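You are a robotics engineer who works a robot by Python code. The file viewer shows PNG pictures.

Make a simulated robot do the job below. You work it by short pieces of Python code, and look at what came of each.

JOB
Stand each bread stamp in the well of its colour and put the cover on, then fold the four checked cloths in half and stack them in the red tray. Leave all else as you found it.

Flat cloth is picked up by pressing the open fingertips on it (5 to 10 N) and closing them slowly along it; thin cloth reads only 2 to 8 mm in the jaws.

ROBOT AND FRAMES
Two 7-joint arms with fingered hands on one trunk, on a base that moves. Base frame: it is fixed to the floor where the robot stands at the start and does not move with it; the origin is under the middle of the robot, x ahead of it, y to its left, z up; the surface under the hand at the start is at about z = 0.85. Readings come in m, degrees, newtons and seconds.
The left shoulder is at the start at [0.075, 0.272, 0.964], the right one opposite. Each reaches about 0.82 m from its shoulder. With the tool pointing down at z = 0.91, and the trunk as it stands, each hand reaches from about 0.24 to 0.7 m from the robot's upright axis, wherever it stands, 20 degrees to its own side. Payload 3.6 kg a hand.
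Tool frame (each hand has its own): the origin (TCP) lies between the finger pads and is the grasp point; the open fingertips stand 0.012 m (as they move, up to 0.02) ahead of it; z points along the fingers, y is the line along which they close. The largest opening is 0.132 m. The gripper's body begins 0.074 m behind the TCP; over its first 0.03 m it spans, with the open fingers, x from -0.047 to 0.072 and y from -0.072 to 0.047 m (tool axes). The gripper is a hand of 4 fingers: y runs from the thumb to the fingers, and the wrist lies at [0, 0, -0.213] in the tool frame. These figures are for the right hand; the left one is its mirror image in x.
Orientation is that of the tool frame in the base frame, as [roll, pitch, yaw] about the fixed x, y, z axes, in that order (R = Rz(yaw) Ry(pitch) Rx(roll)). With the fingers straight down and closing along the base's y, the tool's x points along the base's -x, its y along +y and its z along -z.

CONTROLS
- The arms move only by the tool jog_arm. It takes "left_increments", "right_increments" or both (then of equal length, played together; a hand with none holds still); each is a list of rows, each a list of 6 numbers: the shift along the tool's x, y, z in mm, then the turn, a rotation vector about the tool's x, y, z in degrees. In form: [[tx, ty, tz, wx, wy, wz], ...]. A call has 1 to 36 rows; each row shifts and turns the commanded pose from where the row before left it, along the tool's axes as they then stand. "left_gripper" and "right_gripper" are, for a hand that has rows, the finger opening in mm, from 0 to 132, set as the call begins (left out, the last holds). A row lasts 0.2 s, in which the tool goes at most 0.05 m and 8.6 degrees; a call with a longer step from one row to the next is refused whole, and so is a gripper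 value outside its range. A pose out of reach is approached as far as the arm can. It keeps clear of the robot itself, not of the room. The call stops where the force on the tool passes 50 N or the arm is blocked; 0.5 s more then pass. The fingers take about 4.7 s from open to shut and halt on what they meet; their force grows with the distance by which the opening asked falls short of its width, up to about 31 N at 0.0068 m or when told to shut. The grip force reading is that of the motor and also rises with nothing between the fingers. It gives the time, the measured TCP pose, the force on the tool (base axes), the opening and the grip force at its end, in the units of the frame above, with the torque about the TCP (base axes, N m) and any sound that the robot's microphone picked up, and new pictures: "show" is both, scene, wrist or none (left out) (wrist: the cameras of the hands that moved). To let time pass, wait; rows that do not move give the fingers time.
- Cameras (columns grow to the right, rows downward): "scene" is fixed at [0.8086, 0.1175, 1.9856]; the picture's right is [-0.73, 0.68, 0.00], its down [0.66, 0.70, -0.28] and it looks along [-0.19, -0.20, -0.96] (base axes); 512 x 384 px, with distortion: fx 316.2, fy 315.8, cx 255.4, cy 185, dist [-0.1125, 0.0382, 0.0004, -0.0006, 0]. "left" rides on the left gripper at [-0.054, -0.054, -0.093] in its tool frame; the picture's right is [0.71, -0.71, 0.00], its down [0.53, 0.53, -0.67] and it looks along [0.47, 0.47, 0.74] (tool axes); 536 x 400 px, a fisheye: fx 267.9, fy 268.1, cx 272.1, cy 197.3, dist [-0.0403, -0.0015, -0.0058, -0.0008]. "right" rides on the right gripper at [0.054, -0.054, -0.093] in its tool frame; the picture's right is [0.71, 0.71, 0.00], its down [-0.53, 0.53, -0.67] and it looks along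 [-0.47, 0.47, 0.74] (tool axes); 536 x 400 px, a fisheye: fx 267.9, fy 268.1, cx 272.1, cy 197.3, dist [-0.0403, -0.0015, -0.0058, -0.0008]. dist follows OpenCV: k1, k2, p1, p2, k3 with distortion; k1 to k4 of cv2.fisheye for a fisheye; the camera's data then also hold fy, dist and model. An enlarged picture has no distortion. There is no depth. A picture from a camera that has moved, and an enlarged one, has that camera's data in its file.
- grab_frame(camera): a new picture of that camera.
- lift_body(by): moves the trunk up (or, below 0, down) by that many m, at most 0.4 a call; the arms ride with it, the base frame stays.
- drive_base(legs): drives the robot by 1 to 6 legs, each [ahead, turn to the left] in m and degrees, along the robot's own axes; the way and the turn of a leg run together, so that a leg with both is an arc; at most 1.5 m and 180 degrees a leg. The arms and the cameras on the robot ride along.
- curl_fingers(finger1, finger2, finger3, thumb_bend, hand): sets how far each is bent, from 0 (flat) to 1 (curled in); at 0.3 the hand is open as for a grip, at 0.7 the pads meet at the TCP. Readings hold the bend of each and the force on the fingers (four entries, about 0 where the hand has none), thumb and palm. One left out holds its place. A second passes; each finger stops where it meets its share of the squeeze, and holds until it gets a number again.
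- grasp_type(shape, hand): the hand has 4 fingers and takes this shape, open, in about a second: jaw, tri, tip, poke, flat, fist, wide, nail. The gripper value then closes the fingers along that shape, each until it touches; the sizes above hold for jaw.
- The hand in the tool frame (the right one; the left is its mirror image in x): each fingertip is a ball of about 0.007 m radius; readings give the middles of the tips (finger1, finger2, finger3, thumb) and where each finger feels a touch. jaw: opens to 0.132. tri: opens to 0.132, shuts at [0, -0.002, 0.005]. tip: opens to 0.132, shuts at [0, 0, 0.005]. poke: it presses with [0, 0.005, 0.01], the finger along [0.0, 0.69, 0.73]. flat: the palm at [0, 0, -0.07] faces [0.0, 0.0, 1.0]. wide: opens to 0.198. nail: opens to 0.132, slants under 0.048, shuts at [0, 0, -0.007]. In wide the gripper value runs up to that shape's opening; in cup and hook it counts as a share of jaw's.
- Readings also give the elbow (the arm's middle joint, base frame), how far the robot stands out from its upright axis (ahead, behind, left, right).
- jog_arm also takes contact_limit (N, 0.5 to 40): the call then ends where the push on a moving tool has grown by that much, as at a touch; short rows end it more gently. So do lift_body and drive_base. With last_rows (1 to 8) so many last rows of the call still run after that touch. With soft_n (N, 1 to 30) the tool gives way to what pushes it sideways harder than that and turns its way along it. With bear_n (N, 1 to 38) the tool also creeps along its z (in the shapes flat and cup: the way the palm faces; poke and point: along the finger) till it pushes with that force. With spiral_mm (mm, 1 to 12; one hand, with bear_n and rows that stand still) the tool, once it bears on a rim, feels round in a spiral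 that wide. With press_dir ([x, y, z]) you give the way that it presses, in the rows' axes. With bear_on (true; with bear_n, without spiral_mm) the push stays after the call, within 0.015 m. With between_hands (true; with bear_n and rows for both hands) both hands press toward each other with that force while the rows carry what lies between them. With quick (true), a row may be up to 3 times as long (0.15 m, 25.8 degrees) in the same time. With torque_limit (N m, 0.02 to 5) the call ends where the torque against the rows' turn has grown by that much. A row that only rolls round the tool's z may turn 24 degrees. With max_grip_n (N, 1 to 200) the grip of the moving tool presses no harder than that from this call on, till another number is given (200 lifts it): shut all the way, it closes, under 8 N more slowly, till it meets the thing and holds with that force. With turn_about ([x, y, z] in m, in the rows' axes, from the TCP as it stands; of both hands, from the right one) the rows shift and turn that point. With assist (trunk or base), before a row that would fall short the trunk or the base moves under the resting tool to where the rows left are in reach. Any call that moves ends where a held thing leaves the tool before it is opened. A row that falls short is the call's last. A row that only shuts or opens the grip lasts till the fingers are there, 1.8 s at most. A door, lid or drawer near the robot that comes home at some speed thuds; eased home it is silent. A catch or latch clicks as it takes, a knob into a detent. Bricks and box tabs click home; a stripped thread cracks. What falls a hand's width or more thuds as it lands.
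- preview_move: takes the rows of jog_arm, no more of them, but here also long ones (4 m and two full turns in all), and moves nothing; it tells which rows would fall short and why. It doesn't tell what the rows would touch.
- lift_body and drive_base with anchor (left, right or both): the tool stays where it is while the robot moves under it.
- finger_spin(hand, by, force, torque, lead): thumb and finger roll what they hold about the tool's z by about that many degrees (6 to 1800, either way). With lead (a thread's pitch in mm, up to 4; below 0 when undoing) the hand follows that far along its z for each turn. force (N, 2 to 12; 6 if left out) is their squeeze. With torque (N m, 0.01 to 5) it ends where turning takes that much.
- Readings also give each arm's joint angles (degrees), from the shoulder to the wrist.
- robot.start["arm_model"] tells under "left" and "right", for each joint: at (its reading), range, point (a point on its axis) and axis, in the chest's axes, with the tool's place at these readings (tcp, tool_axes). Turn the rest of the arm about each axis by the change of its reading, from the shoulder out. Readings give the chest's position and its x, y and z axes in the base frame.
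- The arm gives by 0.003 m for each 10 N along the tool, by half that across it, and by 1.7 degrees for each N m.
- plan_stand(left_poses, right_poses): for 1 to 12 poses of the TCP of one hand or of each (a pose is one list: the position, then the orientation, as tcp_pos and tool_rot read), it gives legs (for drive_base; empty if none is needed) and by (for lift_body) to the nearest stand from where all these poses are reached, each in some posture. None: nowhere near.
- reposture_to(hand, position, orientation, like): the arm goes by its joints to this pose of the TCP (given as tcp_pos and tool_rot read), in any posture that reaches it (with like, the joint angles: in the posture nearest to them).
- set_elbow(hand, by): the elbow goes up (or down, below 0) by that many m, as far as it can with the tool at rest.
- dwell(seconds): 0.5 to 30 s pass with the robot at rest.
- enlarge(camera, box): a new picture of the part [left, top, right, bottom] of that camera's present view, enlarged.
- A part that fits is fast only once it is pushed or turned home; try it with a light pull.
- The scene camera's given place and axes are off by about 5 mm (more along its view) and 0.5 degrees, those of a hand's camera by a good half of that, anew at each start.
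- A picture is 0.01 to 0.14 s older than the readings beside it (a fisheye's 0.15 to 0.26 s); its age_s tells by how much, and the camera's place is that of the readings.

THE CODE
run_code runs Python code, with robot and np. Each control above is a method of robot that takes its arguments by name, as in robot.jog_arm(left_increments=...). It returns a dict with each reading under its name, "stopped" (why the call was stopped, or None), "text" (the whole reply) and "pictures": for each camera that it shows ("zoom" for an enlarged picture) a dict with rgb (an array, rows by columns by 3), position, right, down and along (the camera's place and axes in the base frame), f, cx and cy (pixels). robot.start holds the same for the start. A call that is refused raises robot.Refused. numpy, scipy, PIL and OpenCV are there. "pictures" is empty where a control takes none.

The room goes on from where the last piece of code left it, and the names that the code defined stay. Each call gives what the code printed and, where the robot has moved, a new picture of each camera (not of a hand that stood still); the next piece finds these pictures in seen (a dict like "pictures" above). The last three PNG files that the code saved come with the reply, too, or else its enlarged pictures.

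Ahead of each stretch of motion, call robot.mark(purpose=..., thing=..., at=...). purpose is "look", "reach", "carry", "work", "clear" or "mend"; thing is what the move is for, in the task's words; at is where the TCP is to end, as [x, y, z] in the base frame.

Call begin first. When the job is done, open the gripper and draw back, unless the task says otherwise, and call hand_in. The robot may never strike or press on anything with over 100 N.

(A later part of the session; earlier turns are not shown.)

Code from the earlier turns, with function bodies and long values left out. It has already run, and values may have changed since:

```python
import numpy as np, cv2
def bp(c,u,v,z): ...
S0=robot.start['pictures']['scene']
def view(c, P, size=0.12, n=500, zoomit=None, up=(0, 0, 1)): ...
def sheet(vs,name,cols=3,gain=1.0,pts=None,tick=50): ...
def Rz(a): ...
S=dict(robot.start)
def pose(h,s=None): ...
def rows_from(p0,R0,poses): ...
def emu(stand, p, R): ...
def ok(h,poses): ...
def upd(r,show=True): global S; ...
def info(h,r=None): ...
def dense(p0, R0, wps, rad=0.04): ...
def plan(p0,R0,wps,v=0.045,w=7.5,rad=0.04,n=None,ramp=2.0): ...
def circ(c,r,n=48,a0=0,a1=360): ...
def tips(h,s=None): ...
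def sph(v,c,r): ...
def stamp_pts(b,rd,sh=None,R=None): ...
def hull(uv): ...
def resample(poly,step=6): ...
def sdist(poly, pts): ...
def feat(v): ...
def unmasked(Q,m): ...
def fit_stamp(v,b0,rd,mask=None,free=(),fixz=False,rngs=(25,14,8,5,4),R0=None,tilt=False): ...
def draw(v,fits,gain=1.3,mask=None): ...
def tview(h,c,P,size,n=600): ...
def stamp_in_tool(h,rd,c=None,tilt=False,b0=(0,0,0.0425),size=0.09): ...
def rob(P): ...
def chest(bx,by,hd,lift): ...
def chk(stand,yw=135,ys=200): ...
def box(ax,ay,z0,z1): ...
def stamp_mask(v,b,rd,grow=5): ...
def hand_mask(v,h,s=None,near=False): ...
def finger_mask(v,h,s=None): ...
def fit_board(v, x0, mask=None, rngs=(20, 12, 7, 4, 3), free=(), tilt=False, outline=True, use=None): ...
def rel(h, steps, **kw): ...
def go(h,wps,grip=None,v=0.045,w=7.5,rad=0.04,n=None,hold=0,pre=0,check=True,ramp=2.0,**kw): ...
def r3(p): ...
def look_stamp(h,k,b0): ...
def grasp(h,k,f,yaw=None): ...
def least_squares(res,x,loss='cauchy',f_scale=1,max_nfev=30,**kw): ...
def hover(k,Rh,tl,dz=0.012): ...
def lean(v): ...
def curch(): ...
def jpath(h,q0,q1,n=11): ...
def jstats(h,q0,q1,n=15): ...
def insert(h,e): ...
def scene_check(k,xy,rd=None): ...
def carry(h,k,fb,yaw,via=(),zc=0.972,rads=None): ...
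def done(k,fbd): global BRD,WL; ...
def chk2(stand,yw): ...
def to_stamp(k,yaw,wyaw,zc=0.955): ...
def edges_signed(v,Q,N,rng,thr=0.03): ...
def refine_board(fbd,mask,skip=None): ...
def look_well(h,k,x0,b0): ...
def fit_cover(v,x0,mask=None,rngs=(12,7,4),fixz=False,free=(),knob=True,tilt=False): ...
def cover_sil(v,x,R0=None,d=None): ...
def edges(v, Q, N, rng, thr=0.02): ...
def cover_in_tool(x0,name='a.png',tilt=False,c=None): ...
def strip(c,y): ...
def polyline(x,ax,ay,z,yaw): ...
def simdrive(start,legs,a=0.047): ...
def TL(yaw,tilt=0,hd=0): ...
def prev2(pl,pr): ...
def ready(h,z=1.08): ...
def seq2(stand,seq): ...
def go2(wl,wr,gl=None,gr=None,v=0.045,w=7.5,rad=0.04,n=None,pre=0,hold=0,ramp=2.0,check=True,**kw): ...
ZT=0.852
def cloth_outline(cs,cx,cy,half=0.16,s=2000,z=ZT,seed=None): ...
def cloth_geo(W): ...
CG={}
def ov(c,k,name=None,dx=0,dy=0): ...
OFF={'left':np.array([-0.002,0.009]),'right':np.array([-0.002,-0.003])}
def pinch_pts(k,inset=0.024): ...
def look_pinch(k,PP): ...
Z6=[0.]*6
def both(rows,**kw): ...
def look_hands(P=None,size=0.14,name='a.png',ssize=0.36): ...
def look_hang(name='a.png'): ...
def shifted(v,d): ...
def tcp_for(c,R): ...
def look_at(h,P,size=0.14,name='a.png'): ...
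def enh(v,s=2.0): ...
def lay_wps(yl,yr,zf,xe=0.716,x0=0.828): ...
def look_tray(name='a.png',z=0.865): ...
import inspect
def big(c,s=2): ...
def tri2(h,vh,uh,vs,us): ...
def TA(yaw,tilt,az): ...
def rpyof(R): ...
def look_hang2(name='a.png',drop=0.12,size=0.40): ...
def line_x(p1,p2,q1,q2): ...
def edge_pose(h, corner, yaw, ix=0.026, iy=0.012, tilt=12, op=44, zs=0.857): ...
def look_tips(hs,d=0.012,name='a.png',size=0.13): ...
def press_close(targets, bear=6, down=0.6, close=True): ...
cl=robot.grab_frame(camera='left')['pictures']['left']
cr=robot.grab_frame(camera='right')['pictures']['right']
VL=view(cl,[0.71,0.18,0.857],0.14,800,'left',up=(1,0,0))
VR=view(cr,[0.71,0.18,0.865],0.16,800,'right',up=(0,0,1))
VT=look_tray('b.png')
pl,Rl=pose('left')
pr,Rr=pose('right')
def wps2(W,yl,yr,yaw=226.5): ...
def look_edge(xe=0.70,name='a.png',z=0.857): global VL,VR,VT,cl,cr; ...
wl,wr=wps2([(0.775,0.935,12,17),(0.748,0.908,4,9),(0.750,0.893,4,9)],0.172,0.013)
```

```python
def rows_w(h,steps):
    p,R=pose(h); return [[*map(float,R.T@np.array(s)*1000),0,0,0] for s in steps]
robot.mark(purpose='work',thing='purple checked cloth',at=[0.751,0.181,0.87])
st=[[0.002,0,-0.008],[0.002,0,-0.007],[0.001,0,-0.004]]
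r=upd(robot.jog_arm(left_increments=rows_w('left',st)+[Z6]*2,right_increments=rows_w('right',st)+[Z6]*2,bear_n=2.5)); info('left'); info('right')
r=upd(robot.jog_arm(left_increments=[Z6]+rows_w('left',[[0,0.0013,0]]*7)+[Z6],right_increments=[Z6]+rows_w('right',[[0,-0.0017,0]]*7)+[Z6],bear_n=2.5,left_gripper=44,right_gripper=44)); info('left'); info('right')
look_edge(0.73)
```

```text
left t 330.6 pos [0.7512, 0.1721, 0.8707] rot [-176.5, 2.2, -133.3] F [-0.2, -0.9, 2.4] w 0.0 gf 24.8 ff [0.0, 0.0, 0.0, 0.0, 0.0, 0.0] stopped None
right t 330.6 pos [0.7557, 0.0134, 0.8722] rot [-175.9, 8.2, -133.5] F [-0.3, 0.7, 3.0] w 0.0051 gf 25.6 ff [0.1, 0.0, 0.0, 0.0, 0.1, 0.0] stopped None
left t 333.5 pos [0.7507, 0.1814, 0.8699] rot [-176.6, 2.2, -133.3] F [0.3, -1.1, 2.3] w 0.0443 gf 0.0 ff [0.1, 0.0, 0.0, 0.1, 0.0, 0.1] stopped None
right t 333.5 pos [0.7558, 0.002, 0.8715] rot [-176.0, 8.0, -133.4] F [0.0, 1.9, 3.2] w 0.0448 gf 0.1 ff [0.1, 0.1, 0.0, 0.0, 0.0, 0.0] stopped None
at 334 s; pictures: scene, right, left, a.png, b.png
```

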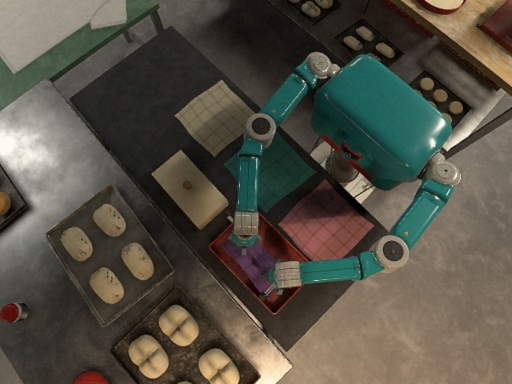

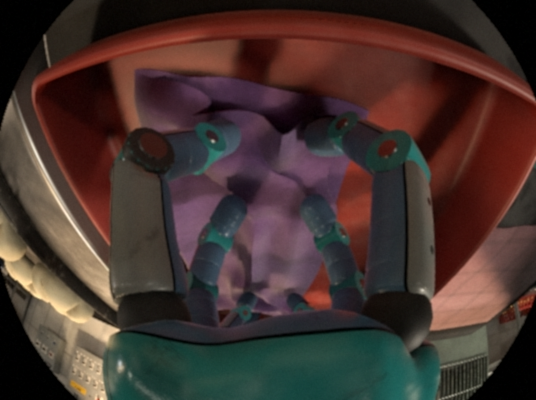

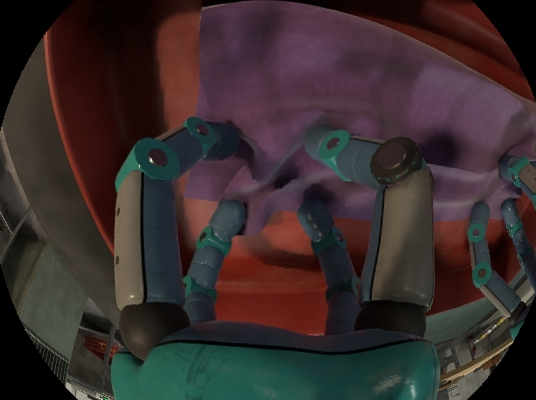

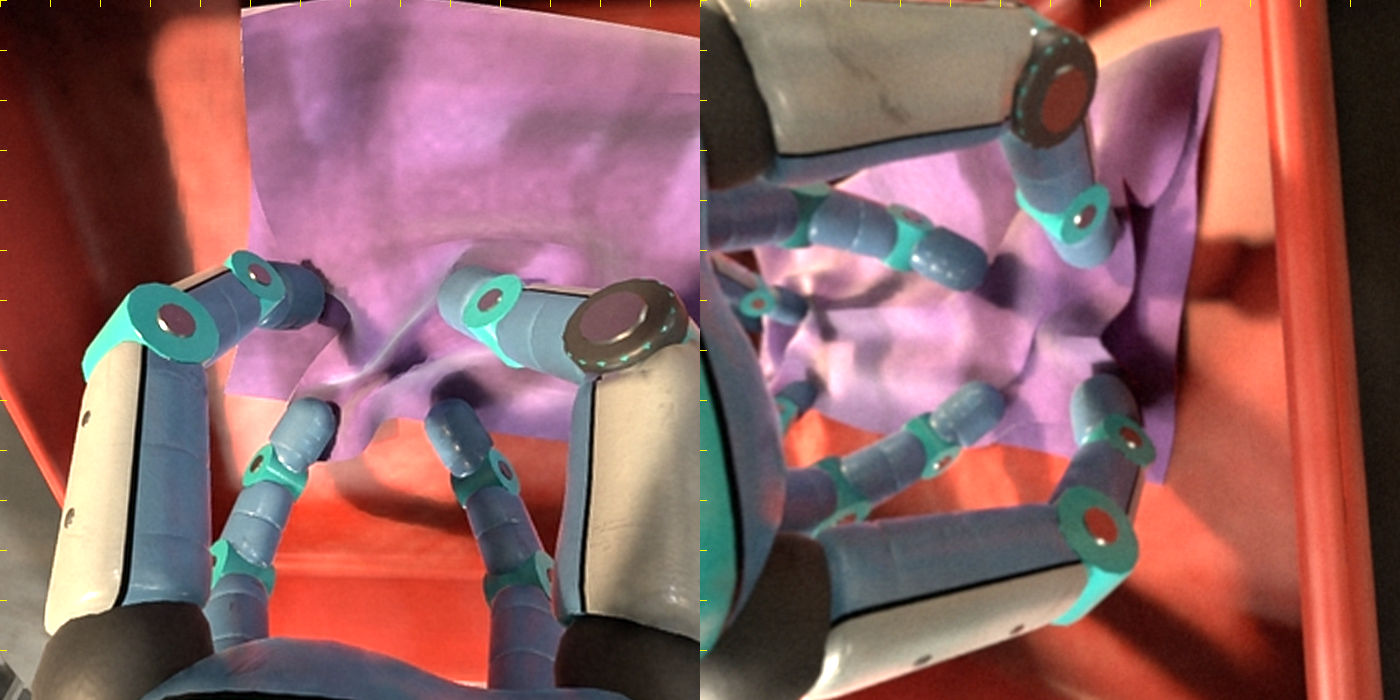

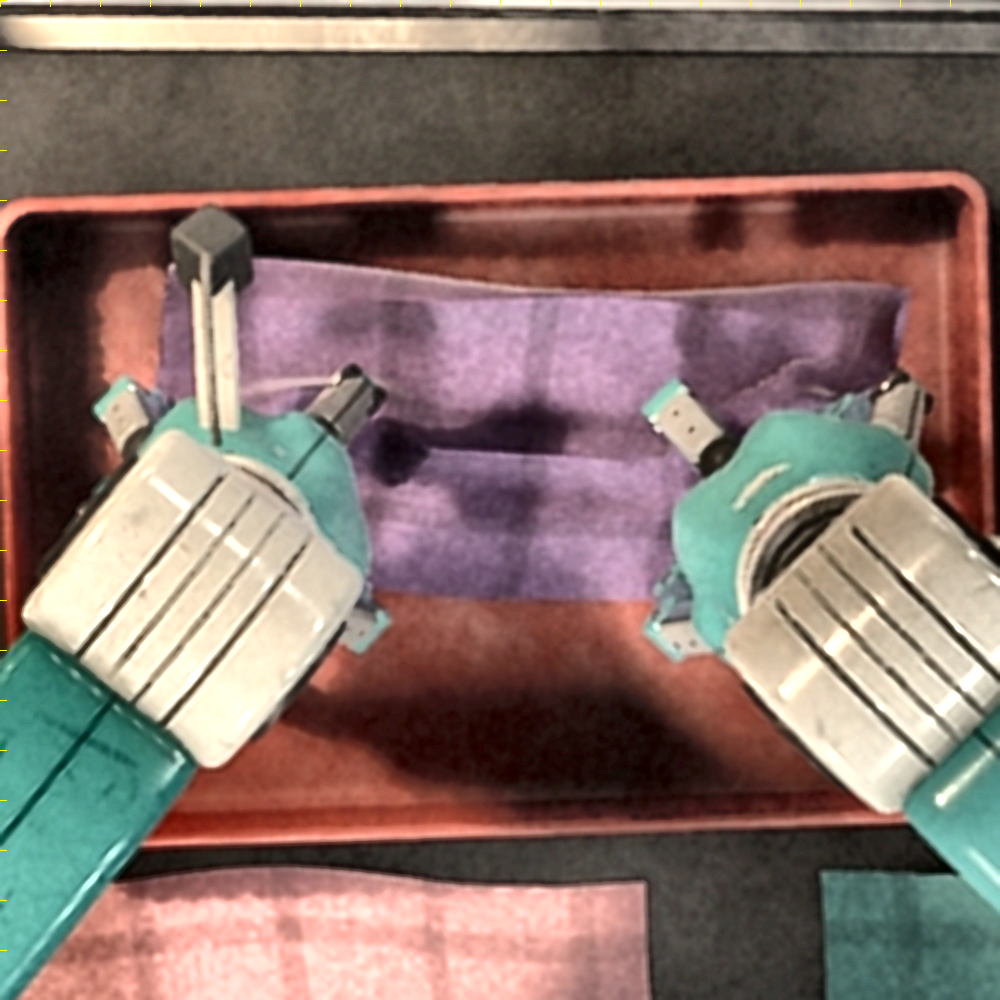

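```python
robot.mark(purpose='work',thing='purple checked cloth',at=[0.723,0.183,0.87])
a={}
for h,e,Re in (('left',[-0.028,0.002,0],TA(226.5,0,0)),('right',[-0.028,0.001,-0.002],TA(226.5,1,20))):
    p,R=pose(h); a[h+'_increments']=rows_from(p,R,plan(p,R,[(p+e,Re)],n=7,ramp=1))
r=upd(robot.jog_arm(**a,bear_n=3)); info('left'); info('right')
look_edge(0.70)
```

```text
left t 335.4 pos [0.7227, 0.1826, 0.8688] rot [-179.7, 0.2, -133.3] F [0.4, -0.4, 1.7] w 0.0446 gf 0.1 ff [0.0, 0.0, 0.1, 0.0, 0.0, 0.0] stopped None
right t 335.4 pos [0.7283, 0.0021, 0.8689] rot [-179.6, 0.8, -133.9] F [0.0, 1.1, 2.5] w 0.0446 gf 0.2 ff [0.0, 0.1, 0.0, 0.1, 0.1, 0.1] stopped None
at 336 s; pictures: scene, right, left, a.png, b.png
```

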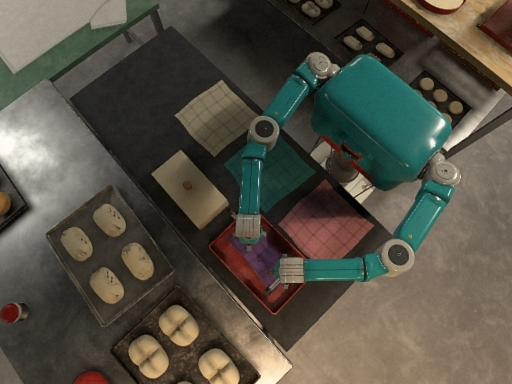

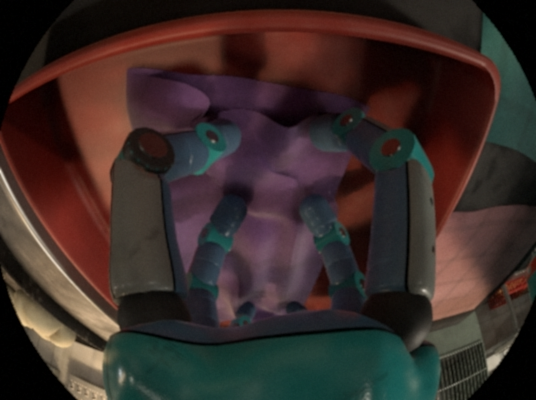

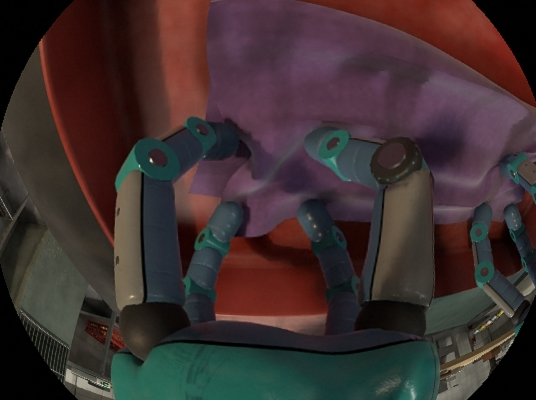

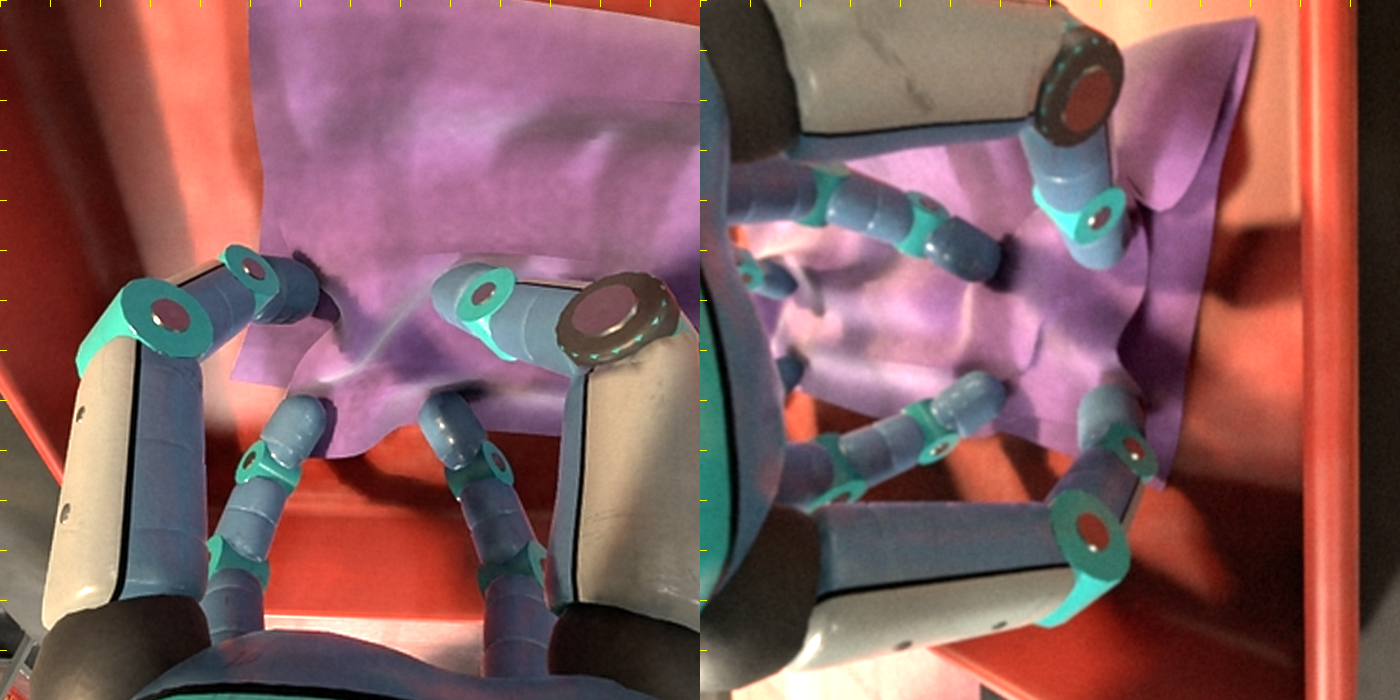

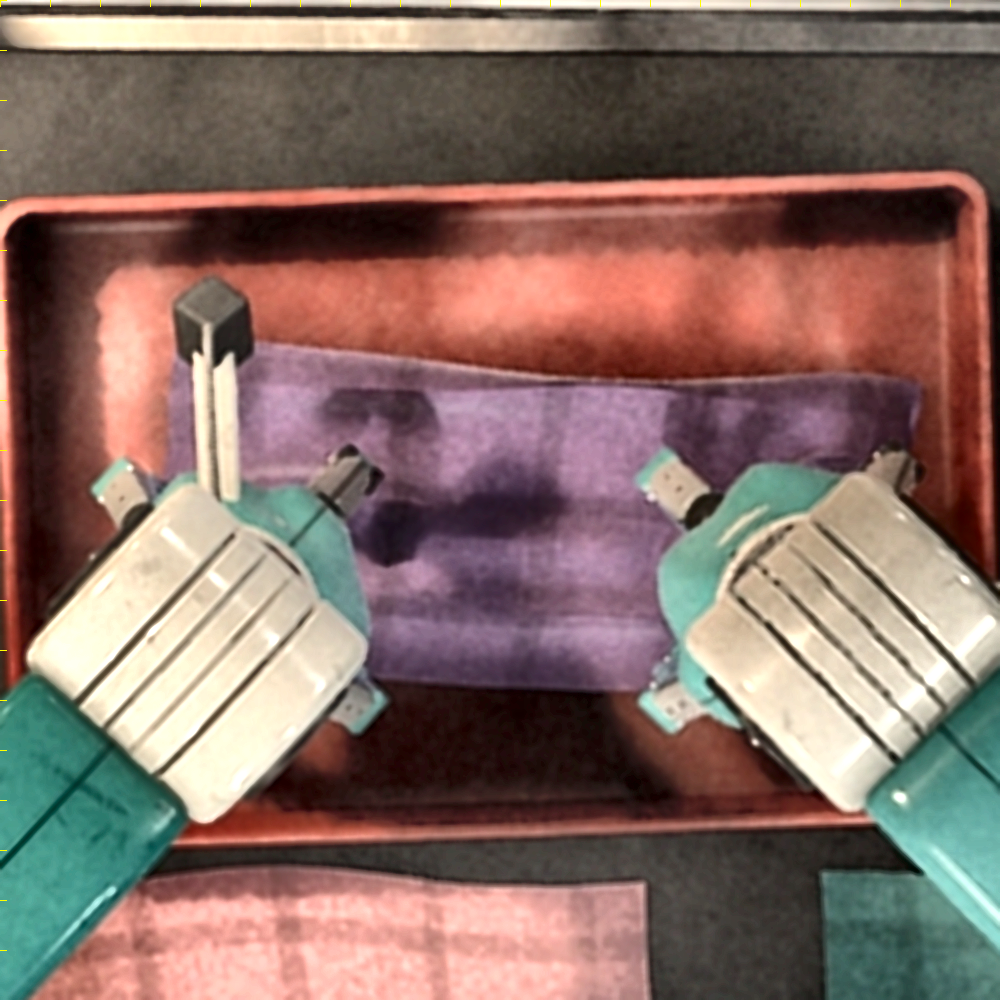

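```python
pl,Rl=pose('left'); pr,Rr=pose('right')
robot.mark(purpose='clear',thing='purple checked cloth',at=[0.66,0.205,0.97])
r=go2([(pl+[0,0,0.07],Rl),([0.66,0.205,0.965],Rl)],[(pr+[0,0,0.07],Rr),([0.66,0.0,0.965],Rr)],v=0.025,rad=0.035)
def look_stack(z=0.865):
    global cl,cr,VL,VR,VT
    cl=robot.grab_frame(camera='left')['pictures']['left']; cr=robot.grab_frame(camera='right')['pictures']['right']
    VL=view(cl,[0.75,0.12,z],0.27,800,'left',up=(0,0,1)); VR=view(cr,[0.75,0.05,z],0.27,800,'right',up=(0,0,1)); sheet([VL,VR],'a.png',cols=2,gain=1.8); VT=look_tray('b.png',z)
look_stack()
```

```text
left t 337.5 pos [0.6604, 0.205, 0.9647] rot [-180.0, 0.3, -133.2] F [0.0, -0.1, 0.0] w 0.0446 gf 0.1 ff [0.1, 0.0, 0.0, 0.0, 0.1, 0.1] stopped None
right t 337.5 pos [0.6597, 0.0006, 0.9638] rot [-179.8, 1.1, -133.5] F [0.1, 0.0, -0.2] w 0.0448 gf 0.1 ff [0.0, 0.0, 0.0, 0.0, 0.1, 0.0] stopped None
at 338 s; pictures: scene, right, left, a.png, b.png
```

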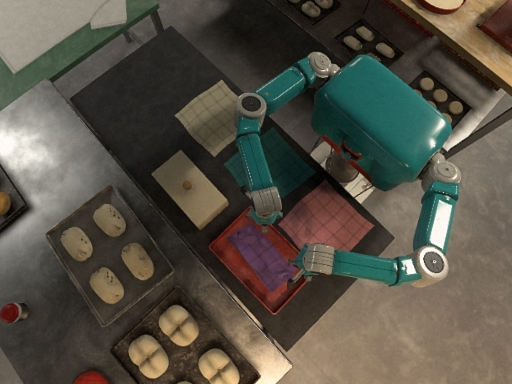

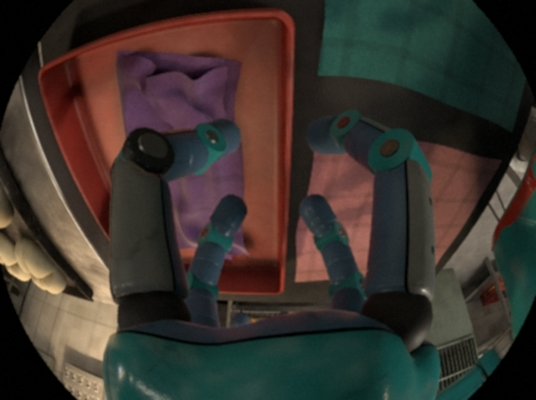

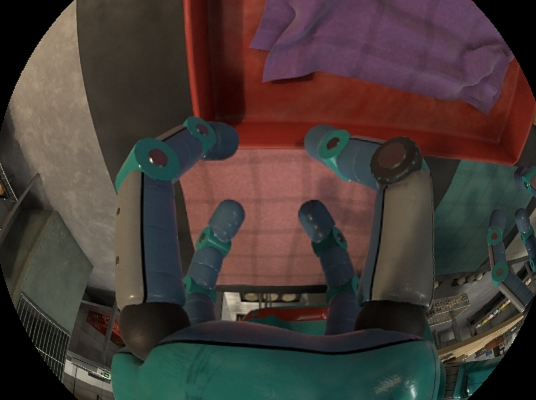

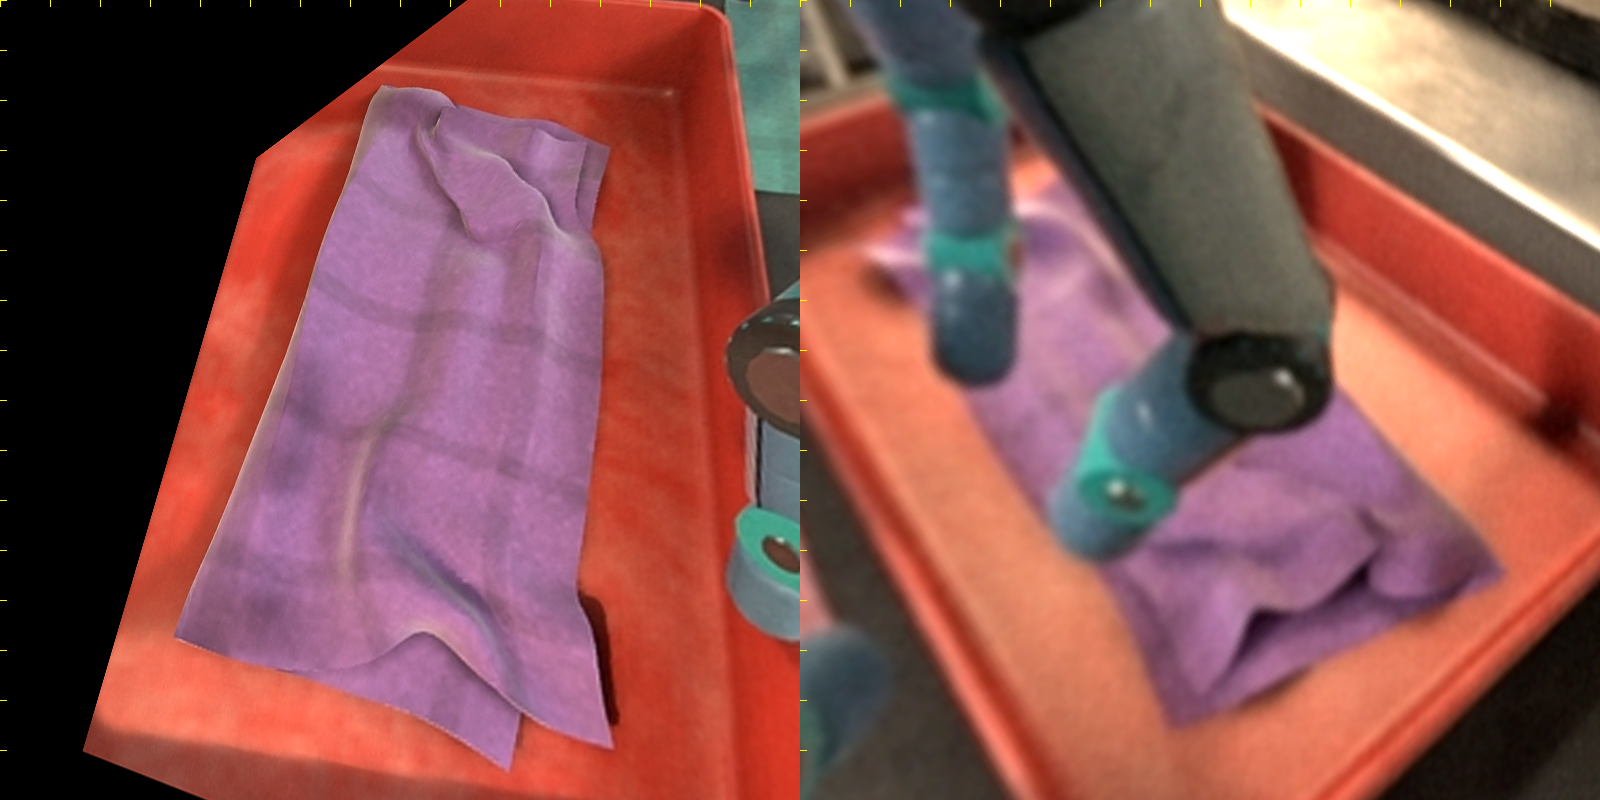

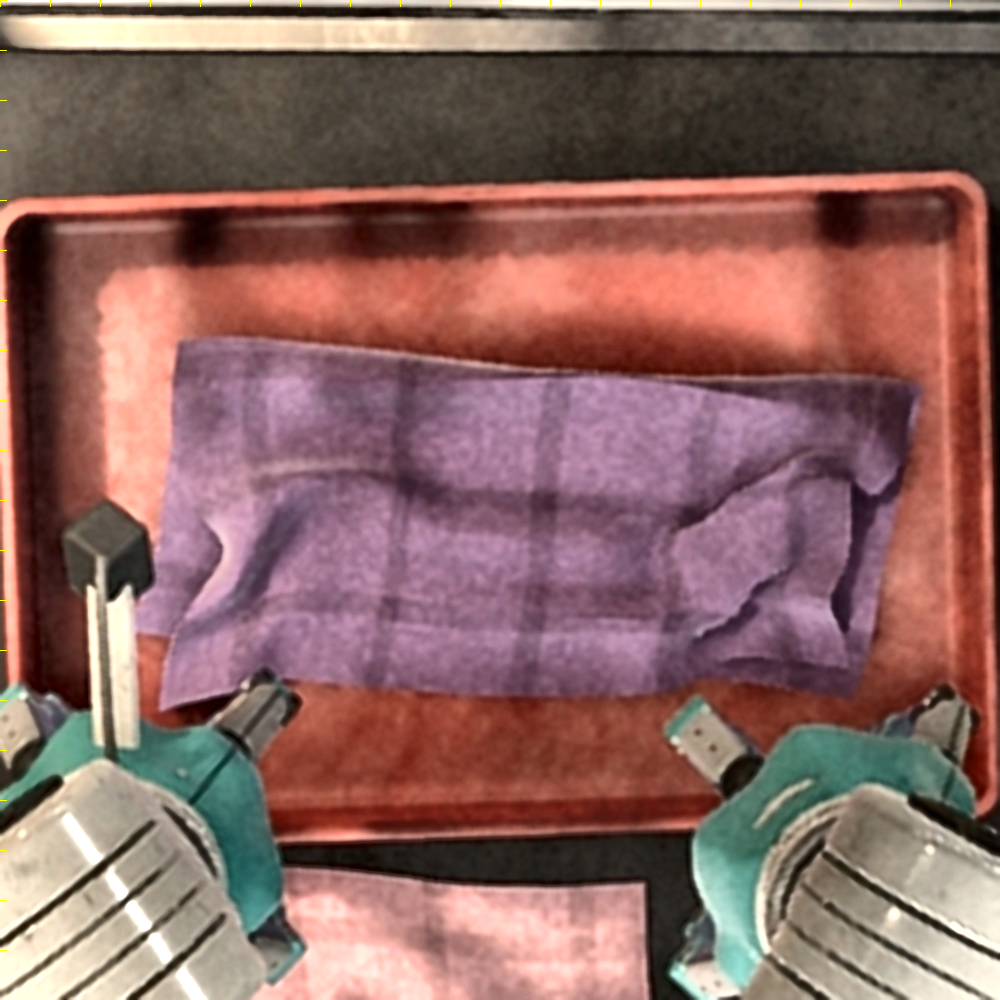

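```python
for k in ('pink','teal','beige'): print(k,{n:np.round(v,4) for n,v in CG[k].items() if n!='W'})
v=view(S0,[0.5,0.03,0.853],0.66,1000,'scene',up=(1,0,0))
pts=np.vstack([np.c_[CG[k]['W'][::8],np.full(len(CG[k]['W'][::8]),ZT)] for k in ('pink','teal')])
sheet([v],'a.png',cols=1,gain=1.8,pts=[pts]); print(ZT)
def corner_pts(k,ix=0.036,iy=0.035):
    g=CG[k]; out={}
    ey=(g['nl']-g['nr'])/np.linalg.norm(g['nl']-g['nr']); ex=np.array([ey[1],-ey[0]])
    out['left']=g['nl']+ix*ex-iy*ey+OFF['left']; out['right']=g['nr']+ix*ex+iy*ey+OFF['right']
    return out,np.degrees(np.arctan2(ex[1],ex[0]))
for k in ('pink','teal'):
    PP,yw=corner_pts(k); print(k,PP,yw)
    print(prev2(*[[(np.r_[PP[h]+[0.1,0],0.96],TA(225+yw,0,0)),(np.r_[PP[h],0.92],TA(225+yw,0,0)),(np.r_[PP[h],0.862],TA(225+yw,0,0))] for h in ('left','right')]))
```

```text
pink {'fl': array([0.6228, 0.2898]), 'fr': array([0.6248, 0.0413]), 'nl': array([0.3708, 0.2882]), 'nr': array([0.3743, 0.0408]), 'ml': array([0.4969, 0.2875]), 'Ll': np.float64(0.2525), 'mr': array([0.4995, 0.0342]), 'Lr': np.float64(0.2512), 'mf': array([0.6308, 0.1655]), 'Lf': np.float64(0.2494), 'mn': array([0.3788, 0.1647]), 'Ln': np.float64(0.2486), 'im': array([[[ 67,  58,  49],
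        [ 67,  59,  49],
        [ 68,  60,  50],
        ...,
        [119,  44,  33],
        [119,  43,  32],
        [119,  43,  31]],

       [[ 68,  58,  49],
        [ 68,  59,  49],
        [ 68,  59,  49],
        ...,
        [123,  47,  36],
        [122,  47,  35],
        [123,  48,  34]],

       [[ 67,  58,  48],
        [ 67,  58,  48],
        [ 66,  58,  48],
        ...,
        [128,  53,  42],
        [127,  53,  40],
        [127,  52,  39]],

       ...,

       [[140, 127, 113],
        [141, 127, 115],
        [142, 129, 116],
        ...,
        [ 52,  46,  39],
        [ 51,  44,  38],
        [ 49,  43,  37]],

       [[131, 116, 102],
        [133, 118, 104],
        [135, 120, 107],
        ...,
        [ 75,  69,  60],
        [ 73,  66,  59],
        [ 75,  68,  60]],

       [[127, 112,  98],
        [129, 114, 100],
        [130, 115, 102],
        ...,
        [ 96,  89,  80],
        [ 95,  88,  79],
        [ 95,  88,  79]]], shape=(600, 600, 3), dtype=uint8), 'frame': array([6.47e-01, 3.15e-01, 2.00e+03])}
teal {'fl': array([ 0.6288, -0.0198]), 'fr': array([ 0.6138, -0.2668]), 'nl': array([ 0.3793, -0.0028]), 'nr': array([ 0.3652, -0.2488]), 'ml': array([ 0.504 , -0.0125]), 'Ll': np.float64(0.2506), 'mr': array([ 0.489 , -0.2645]), 'Lr': np.float64(0.2499), 'mf': array([ 0.6295, -0.1439]), 'Lf': np.float64(0.2485), 'mn': array([ 0.3781, -0.126 ]), 'Ln': np.float64(0.2475), 'im': array([[[118,  43,  33],
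        [118,  42,  33],
        [117,  42,  32],
        ...,
        [ 33,  31,  28],
        [ 34,  32,  29],
        [ 35,  33,  30]],

       [[122,  48,  37],
        [120,  45,  35],
        [121,  46,  35],
        ...,
        [ 34,  32,  29],
        [ 35,  34,  30],
        [ 35,  34,  30]],

       [[127,  54,  42],
        [126,  52,  41],
        [125,  51,  40],
        ...,
        [ 36,  34,  30],
        [ 36,  35,  31],
        [ 36,  35,  31]],

       ...,

       [[ 55,  47,  42],
        [ 56,  48,  43],
        [ 54,  47,  41],
        ...,
        [ 37,  35,  31],
        [ 37,  35,  32],
        [ 38,  37,  33]],

       [[ 82,  73,  66],
        [ 83,  75,  68],
        [ 83,  74,  67],
        ...,
        [ 26,  24,  20],
        [ 31,  29,  25],
        [ 28,  26,  22]],

       [[100,  90,  82],
        [103,  93,  85],
        [102,  93,  85],
        ...,
        [ 26,  24,  18],
        [ 32,  30,  24],
        [ 27,  25,  19]]], shape=(600, 600, 3), dtype=uint8), 'frame': array([6.47e-01, 1.50e-02, 2.00e+03])}
beige {'fl': array([ 0.6218, -0.3113]), 'fr': array([ 0.6198, -0.5602]), 'nl': array([ 0.3708, -0.3068]), 'nr': array([ 0.3708, -0.5562]), 'ml': array([ 0.4964, -0.3107]), 'Ll': np.float64(0.2515), 'mr': array([ 0.4951, -0.565 ]), 'Lr': np.float64(0.2497), 'mf': array([ 0.6288, -0.4359]), 'Lf': np.float64(0.2499), 'mn': array([ 0.3763, -0.4314]), 'Ln': np.float64(0.2505), 'im': array([[[38, 36, 33],
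        [36, 35, 31],
        [35, 33, 30],
        ...,
        [40, 41, 37],
        [40, 41, 37],
        [39, 40, 37]],

       [[37, 35, 32],
        [36, 35, 32],
        [35, 34, 31],
        ...,
        [40, 41, 36],
        [40, 41, 37],
        [39, 40, 36]],

       [[36, 35, 31],
        [36, 35, 32],
        [36, 34, 31],
        ...,
        [40, 40, 36],
        [39, 40, 36],
        [38, 38, 34]],

       ...,

       [[39, 36, 32],
        [42, 39, 34],
        [39, 36, 32],
        ...,
        [34, 32, 31],
        [35, 33, 31],
        [36, 34, 33]],

       [[32, 28, 23],
        [32, 29, 24],
        [31, 28, 23],
        ...,
        [36, 34, 32],
        [35, 33, 31],
        [36, 34, 32]],

       [[36, 33, 26],
        [31, 29, 22],
        [34, 32, 25],
        ...,
        [38, 36, 34],
        [36, 34, 32],
        [36, 34, 32]]], shape=(600, 600, 3), dtype=uint8), 'frame': array([ 6.47e-01, -2.87e-01,  2.00e+03])}
0.852
pink {'left': array([0.4052413 , 0.26276254]), 'right': array([0.4077515 , 0.07325554])} 0.8101893424175355
(False, ['left hand would fall short: row 3 (row 3: joint 4, 6 at its end (1 is at the shoulder); short by 0.04 m and 1.0 degrees; another posture of the arm reaches the last pose; with assist the robot looks for a place from which the rows'])
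teal {'left': array([ 0.41120319, -0.03073893]), 'right': array([ 0.40118049, -0.21885201])} -3.257221940666959
(False, ['right hand would fall short: row 2, 3 (row 2: joint 4 at its end (1 is at the shoulder); short by 0.018 m and 0.0 degrees; another posture of the arm reaches the last pose; with assist the robot looks for a place from which the ro'])
at 338 s; pictures: scene, a.png
```

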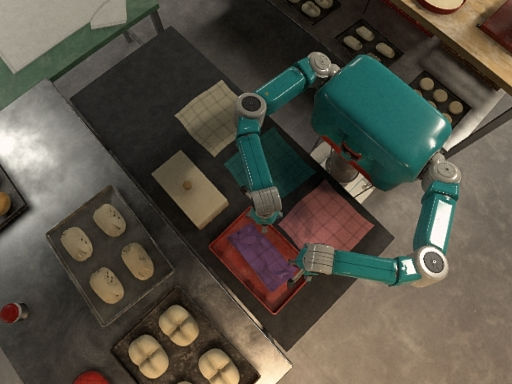

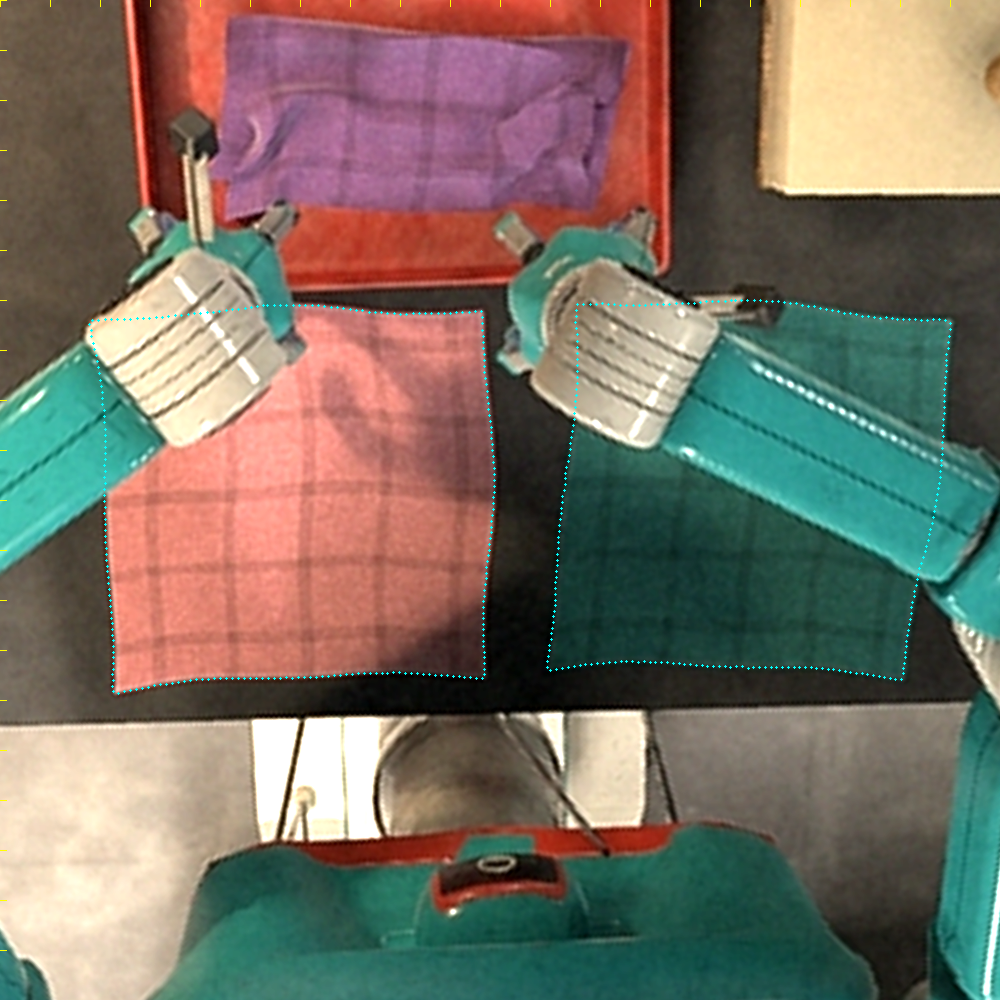

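```python
for k in CG: CG[k].pop('im',None)
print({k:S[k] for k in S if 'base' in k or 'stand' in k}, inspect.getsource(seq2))
def test_stand(stand,seqs):
    out=[[emu(stand,p,R) for p,R in s] for s in seqs]
    return prev2(*out)
for lift in (0.24,0.27,0.30,0.33):
    st=(0.1311,0.0376,0.7,lift)
    for k in ('pink','teal'):
        PP,yw=corner_pts(k)
        sq=[[(np.r_[PP[h]+[0.1,0],0.96],TA(225+yw,0,0)),(np.r_[PP[h],0.92],TA(225+yw,0,0)),(np.r_[PP[h]-[0.005,0],0.858],TA(225+yw,0,0))] for h in ('left','right')]
        o,t=test_stand(st,sq); print(lift,k,o,'' if o else t)
    for tl in (0,4,8):
        o,t=test_stand(st,[[(np.array([0.725,0.18,0.875]),TA(226,0,0))],[(np.array([0.728,0.005,0.875]),TA(226,tl,25))]])
        if o: print(lift,'lay tilt',tl); break
```

```text
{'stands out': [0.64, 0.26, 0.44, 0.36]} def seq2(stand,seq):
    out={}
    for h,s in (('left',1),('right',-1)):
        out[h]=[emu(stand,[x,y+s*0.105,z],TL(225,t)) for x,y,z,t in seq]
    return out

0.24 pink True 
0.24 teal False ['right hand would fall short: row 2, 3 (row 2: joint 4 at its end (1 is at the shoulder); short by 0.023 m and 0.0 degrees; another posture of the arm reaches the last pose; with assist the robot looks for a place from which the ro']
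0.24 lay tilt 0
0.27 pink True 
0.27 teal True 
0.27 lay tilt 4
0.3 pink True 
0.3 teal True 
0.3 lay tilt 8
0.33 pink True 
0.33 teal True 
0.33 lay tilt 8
at 338 s; pictures: scene
```

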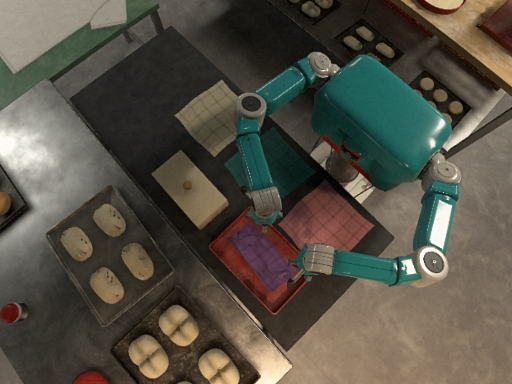

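```python
PP,yw=corner_pts('pink',0.038,0.036)
robot.mark(purpose='reach',thing='pink checked cloth',at=[*map(float,PP['left']),0.866])
r=upd(robot.lift_body(by=0.16,anchor='both')); print(S['chest position'],r['stopped'])
Rp=TA(225+yw,0,0)
W={h:[(np.r_[PP[h]+[0.01,0],0.935],Rp),(np.r_[PP[h],0.882],Rp)] for h in ('left','right')}
r=go2(W['left'],W['right'],gl=48,gr=48,v=0.04,rad=0.04)
VV=look_tips(['left','right'],d=0.017,size=0.16)
```

```text
[0.1309, 0.0383, 1.2078] None
left t 343.0 pos [0.4066, 0.262, 0.8818] rot [-179.8, -0.2, -134.4] F [0.0, -0.1, 0.5] w 0.0483 gf 0.0 ff [0.1, 0.1, 0.0, 0.0, 0.0, 0.0] stopped None
right t 343.0 pos [0.41, 0.0728, 0.8817] rot [-179.7, 0.2, -134.1] F [-0.2, 0.0, 0.0] w 0.0483 gf 0.1 ff [0.0, 0.0, 0.0, 0.0, 0.0, 0.1] stopped None
at 343 s; pictures: scene, right, left, a.png
```

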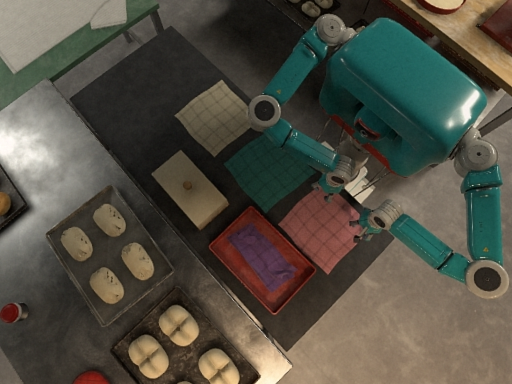

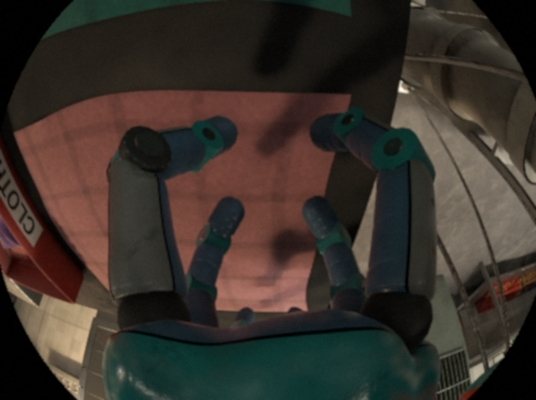

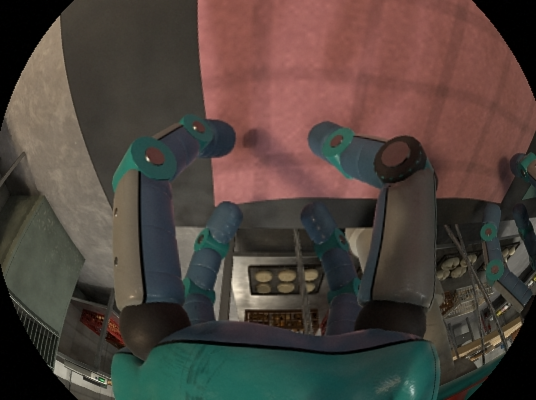

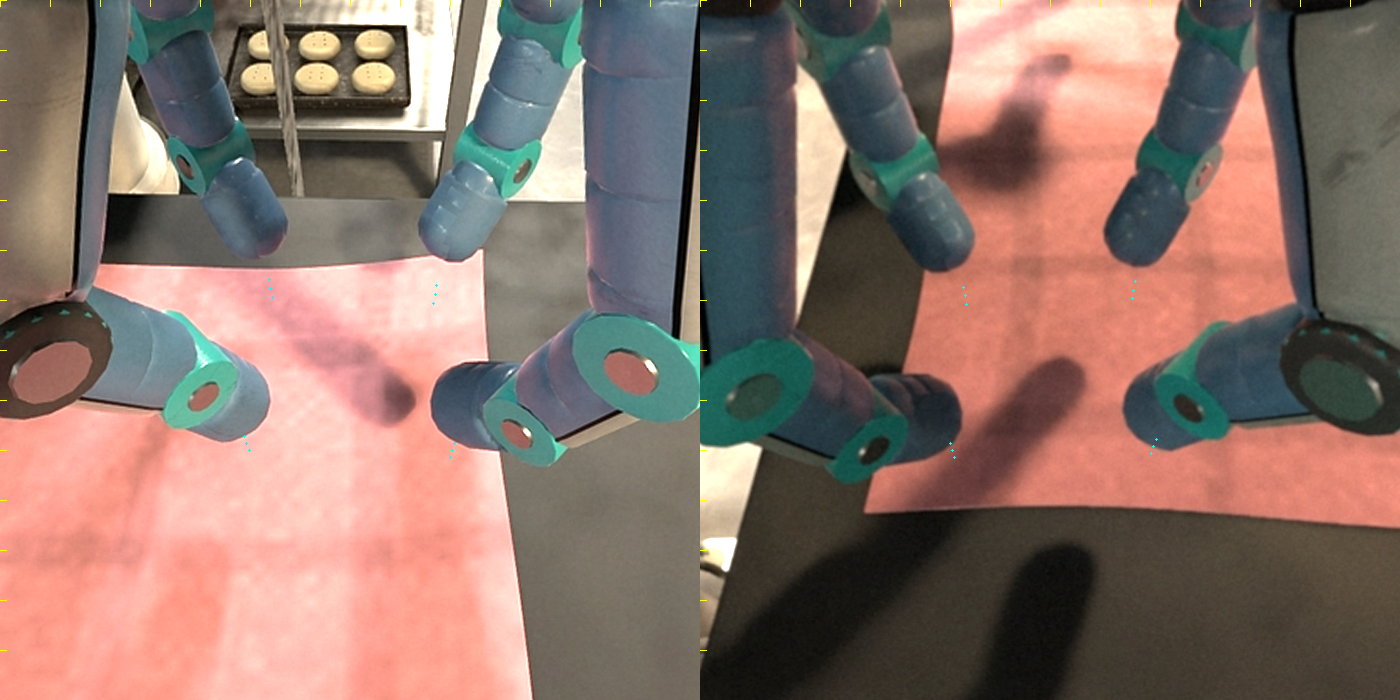

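```python
def pinch_both(thing,dz=(8,6,3),bear=6,conv=0.016):
    pl,_=pose('left'); pr,_=pose('right'); e=(pr-pl); e[2]=0; e/=np.linalg.norm(e)
    robot.mark(purpose='reach',thing=thing,at=[float(pl[0]),float(pl[1]),0.863])
    r=both([[0,0,d,0,0,0] for d in dz]+[Z6]*3,bear_n=bear)
    if min(S['left_ft_force'][2],S['right_ft_force'][2])<3: print('no contact',r['text'][-300:]); return False
    a={h+'_increments':rows_w(h,[s*e*conv/5]*5)+[[0,0,0.15,0,0,0]]*4 for h,s in (('left',1),('right',-1))}
    r=upd(robot.jog_arm(**a,bear_n=bear,left_gripper=0,right_gripper=0,max_grip_n=25)); info('left'); info('right')
    print(S['left_fingertips'],S['right_fingertips']); return True
pinch_both('pink checked cloth')
VV=look_tips(['left','right'],d=0,size=0.16)
```

```text
left t 344.7 pos [0.4069, 0.2623, 0.8629] rot [-179.9, 0.0, -134.5] F [-0.1, 0.1, 7.3] w 0.0486 gf 0.1 ff [0.0, 0.0, 0.0, 0.1, 0.0, 0.0] stopped None
right t 344.7 pos [0.4089, 0.0739, 0.8612] rot [-179.8, 0.2, -134.0] F [-0.3, -0.8, 7.4] w 0.0486 gf 0.0 ff [0.0, 0.1, 0.0, 0.0, 0.0, 0.1] stopped None
left t 347.0 pos [0.4085, 0.2458, 0.8648] rot [-179.7, 0.0, -134.4] F [-0.1, 0.7, 9.4] w 0.0 gf 7.6 ff [0.0, 0.0, 0.1, 0.0, 0.1, 0.0] stopped None
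right t 347.0 pos [0.4092, 0.0898, 0.8622] rot [-179.8, 0.3, -134.0] F [-1.1, 0.2, 4.8] w 0.0046 gf 22.7 ff [0.0, 0.0, 0.1, 0.0, 0.0, 0.0] stopped None
[[-0.0111, 0.0006, 0.0079], [0.0007, 0.0078, 0.0063], [0.0106, 0.0004, 0.0075], [0.0003, -0.0089, 0.0068]] [[0.0079, -0.0001, 0.0056], [-0.0004, 0.0098, 0.0058], [-0.0099, 0.0003, 0.0058], [0.0003, -0.0102, 0.0049]]
at 348 s; pictures: scene, right, left, a.png
```

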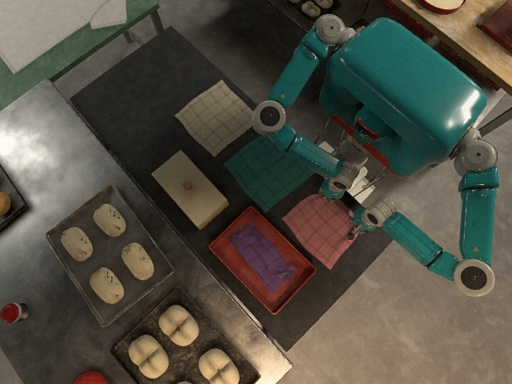

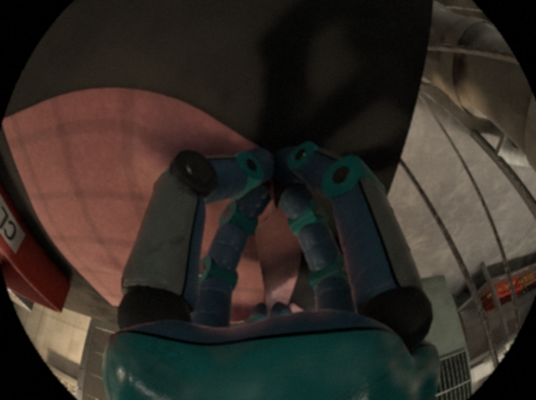

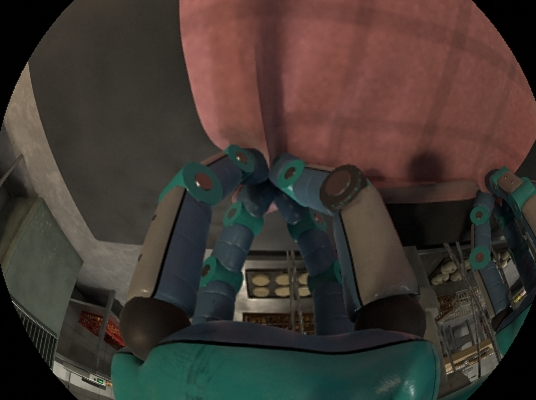

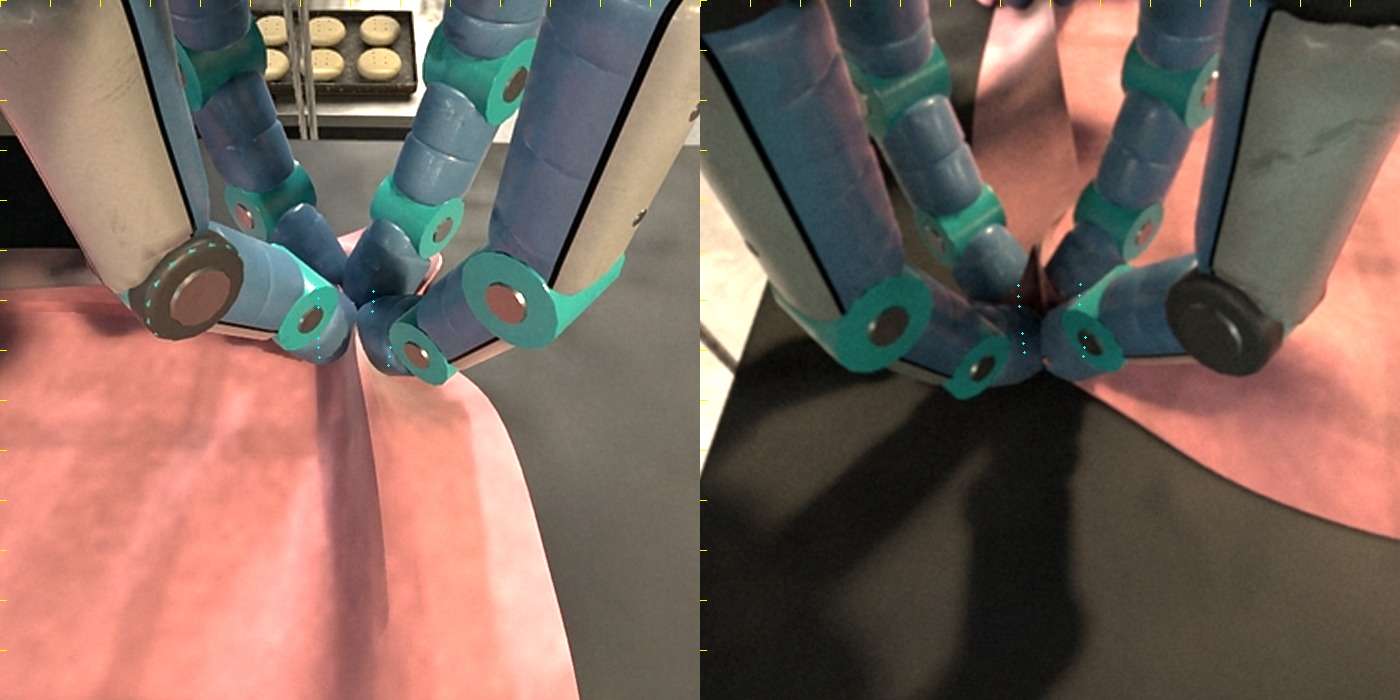

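```python
pl,Rl=pose('left'); pr,Rr=pose('right')
robot.mark(purpose='carry',thing='pink checked cloth',at=[0.585,0.174,1.095])
r=go2([(pl+[0,0,0.03],Rl),(pl+[0.02,-0.006,0.075],Rl)],[(pr+[0,0,0.03],Rr),(pr+[0.02,-0.008,0.077],Rr)],v=0.016,rad=0.02,pre=4)
look_hands(size=0.18)
```

```text
left t 350.4 pos [0.428, 0.2393, 0.9366] rot [-179.8, -0.2, -134.4] F [0.1, -0.8, 0.2] w 0.0 gf 24.9 ff [0.1, 0.0, 0.1, 0.0, 0.1, 0.0] stopped None
right t 350.4 pos [0.4298, 0.0821, 0.9358] rot [-179.7, 0.2, -134.1] F [-0.1, 0.9, -0.2] w 0.0054 gf 24.2 ff [0.0, 0.0, 0.0, 0.0, 0.1, 0.0] stopped None
at 350 s; pictures: scene, right, left, a.png
```

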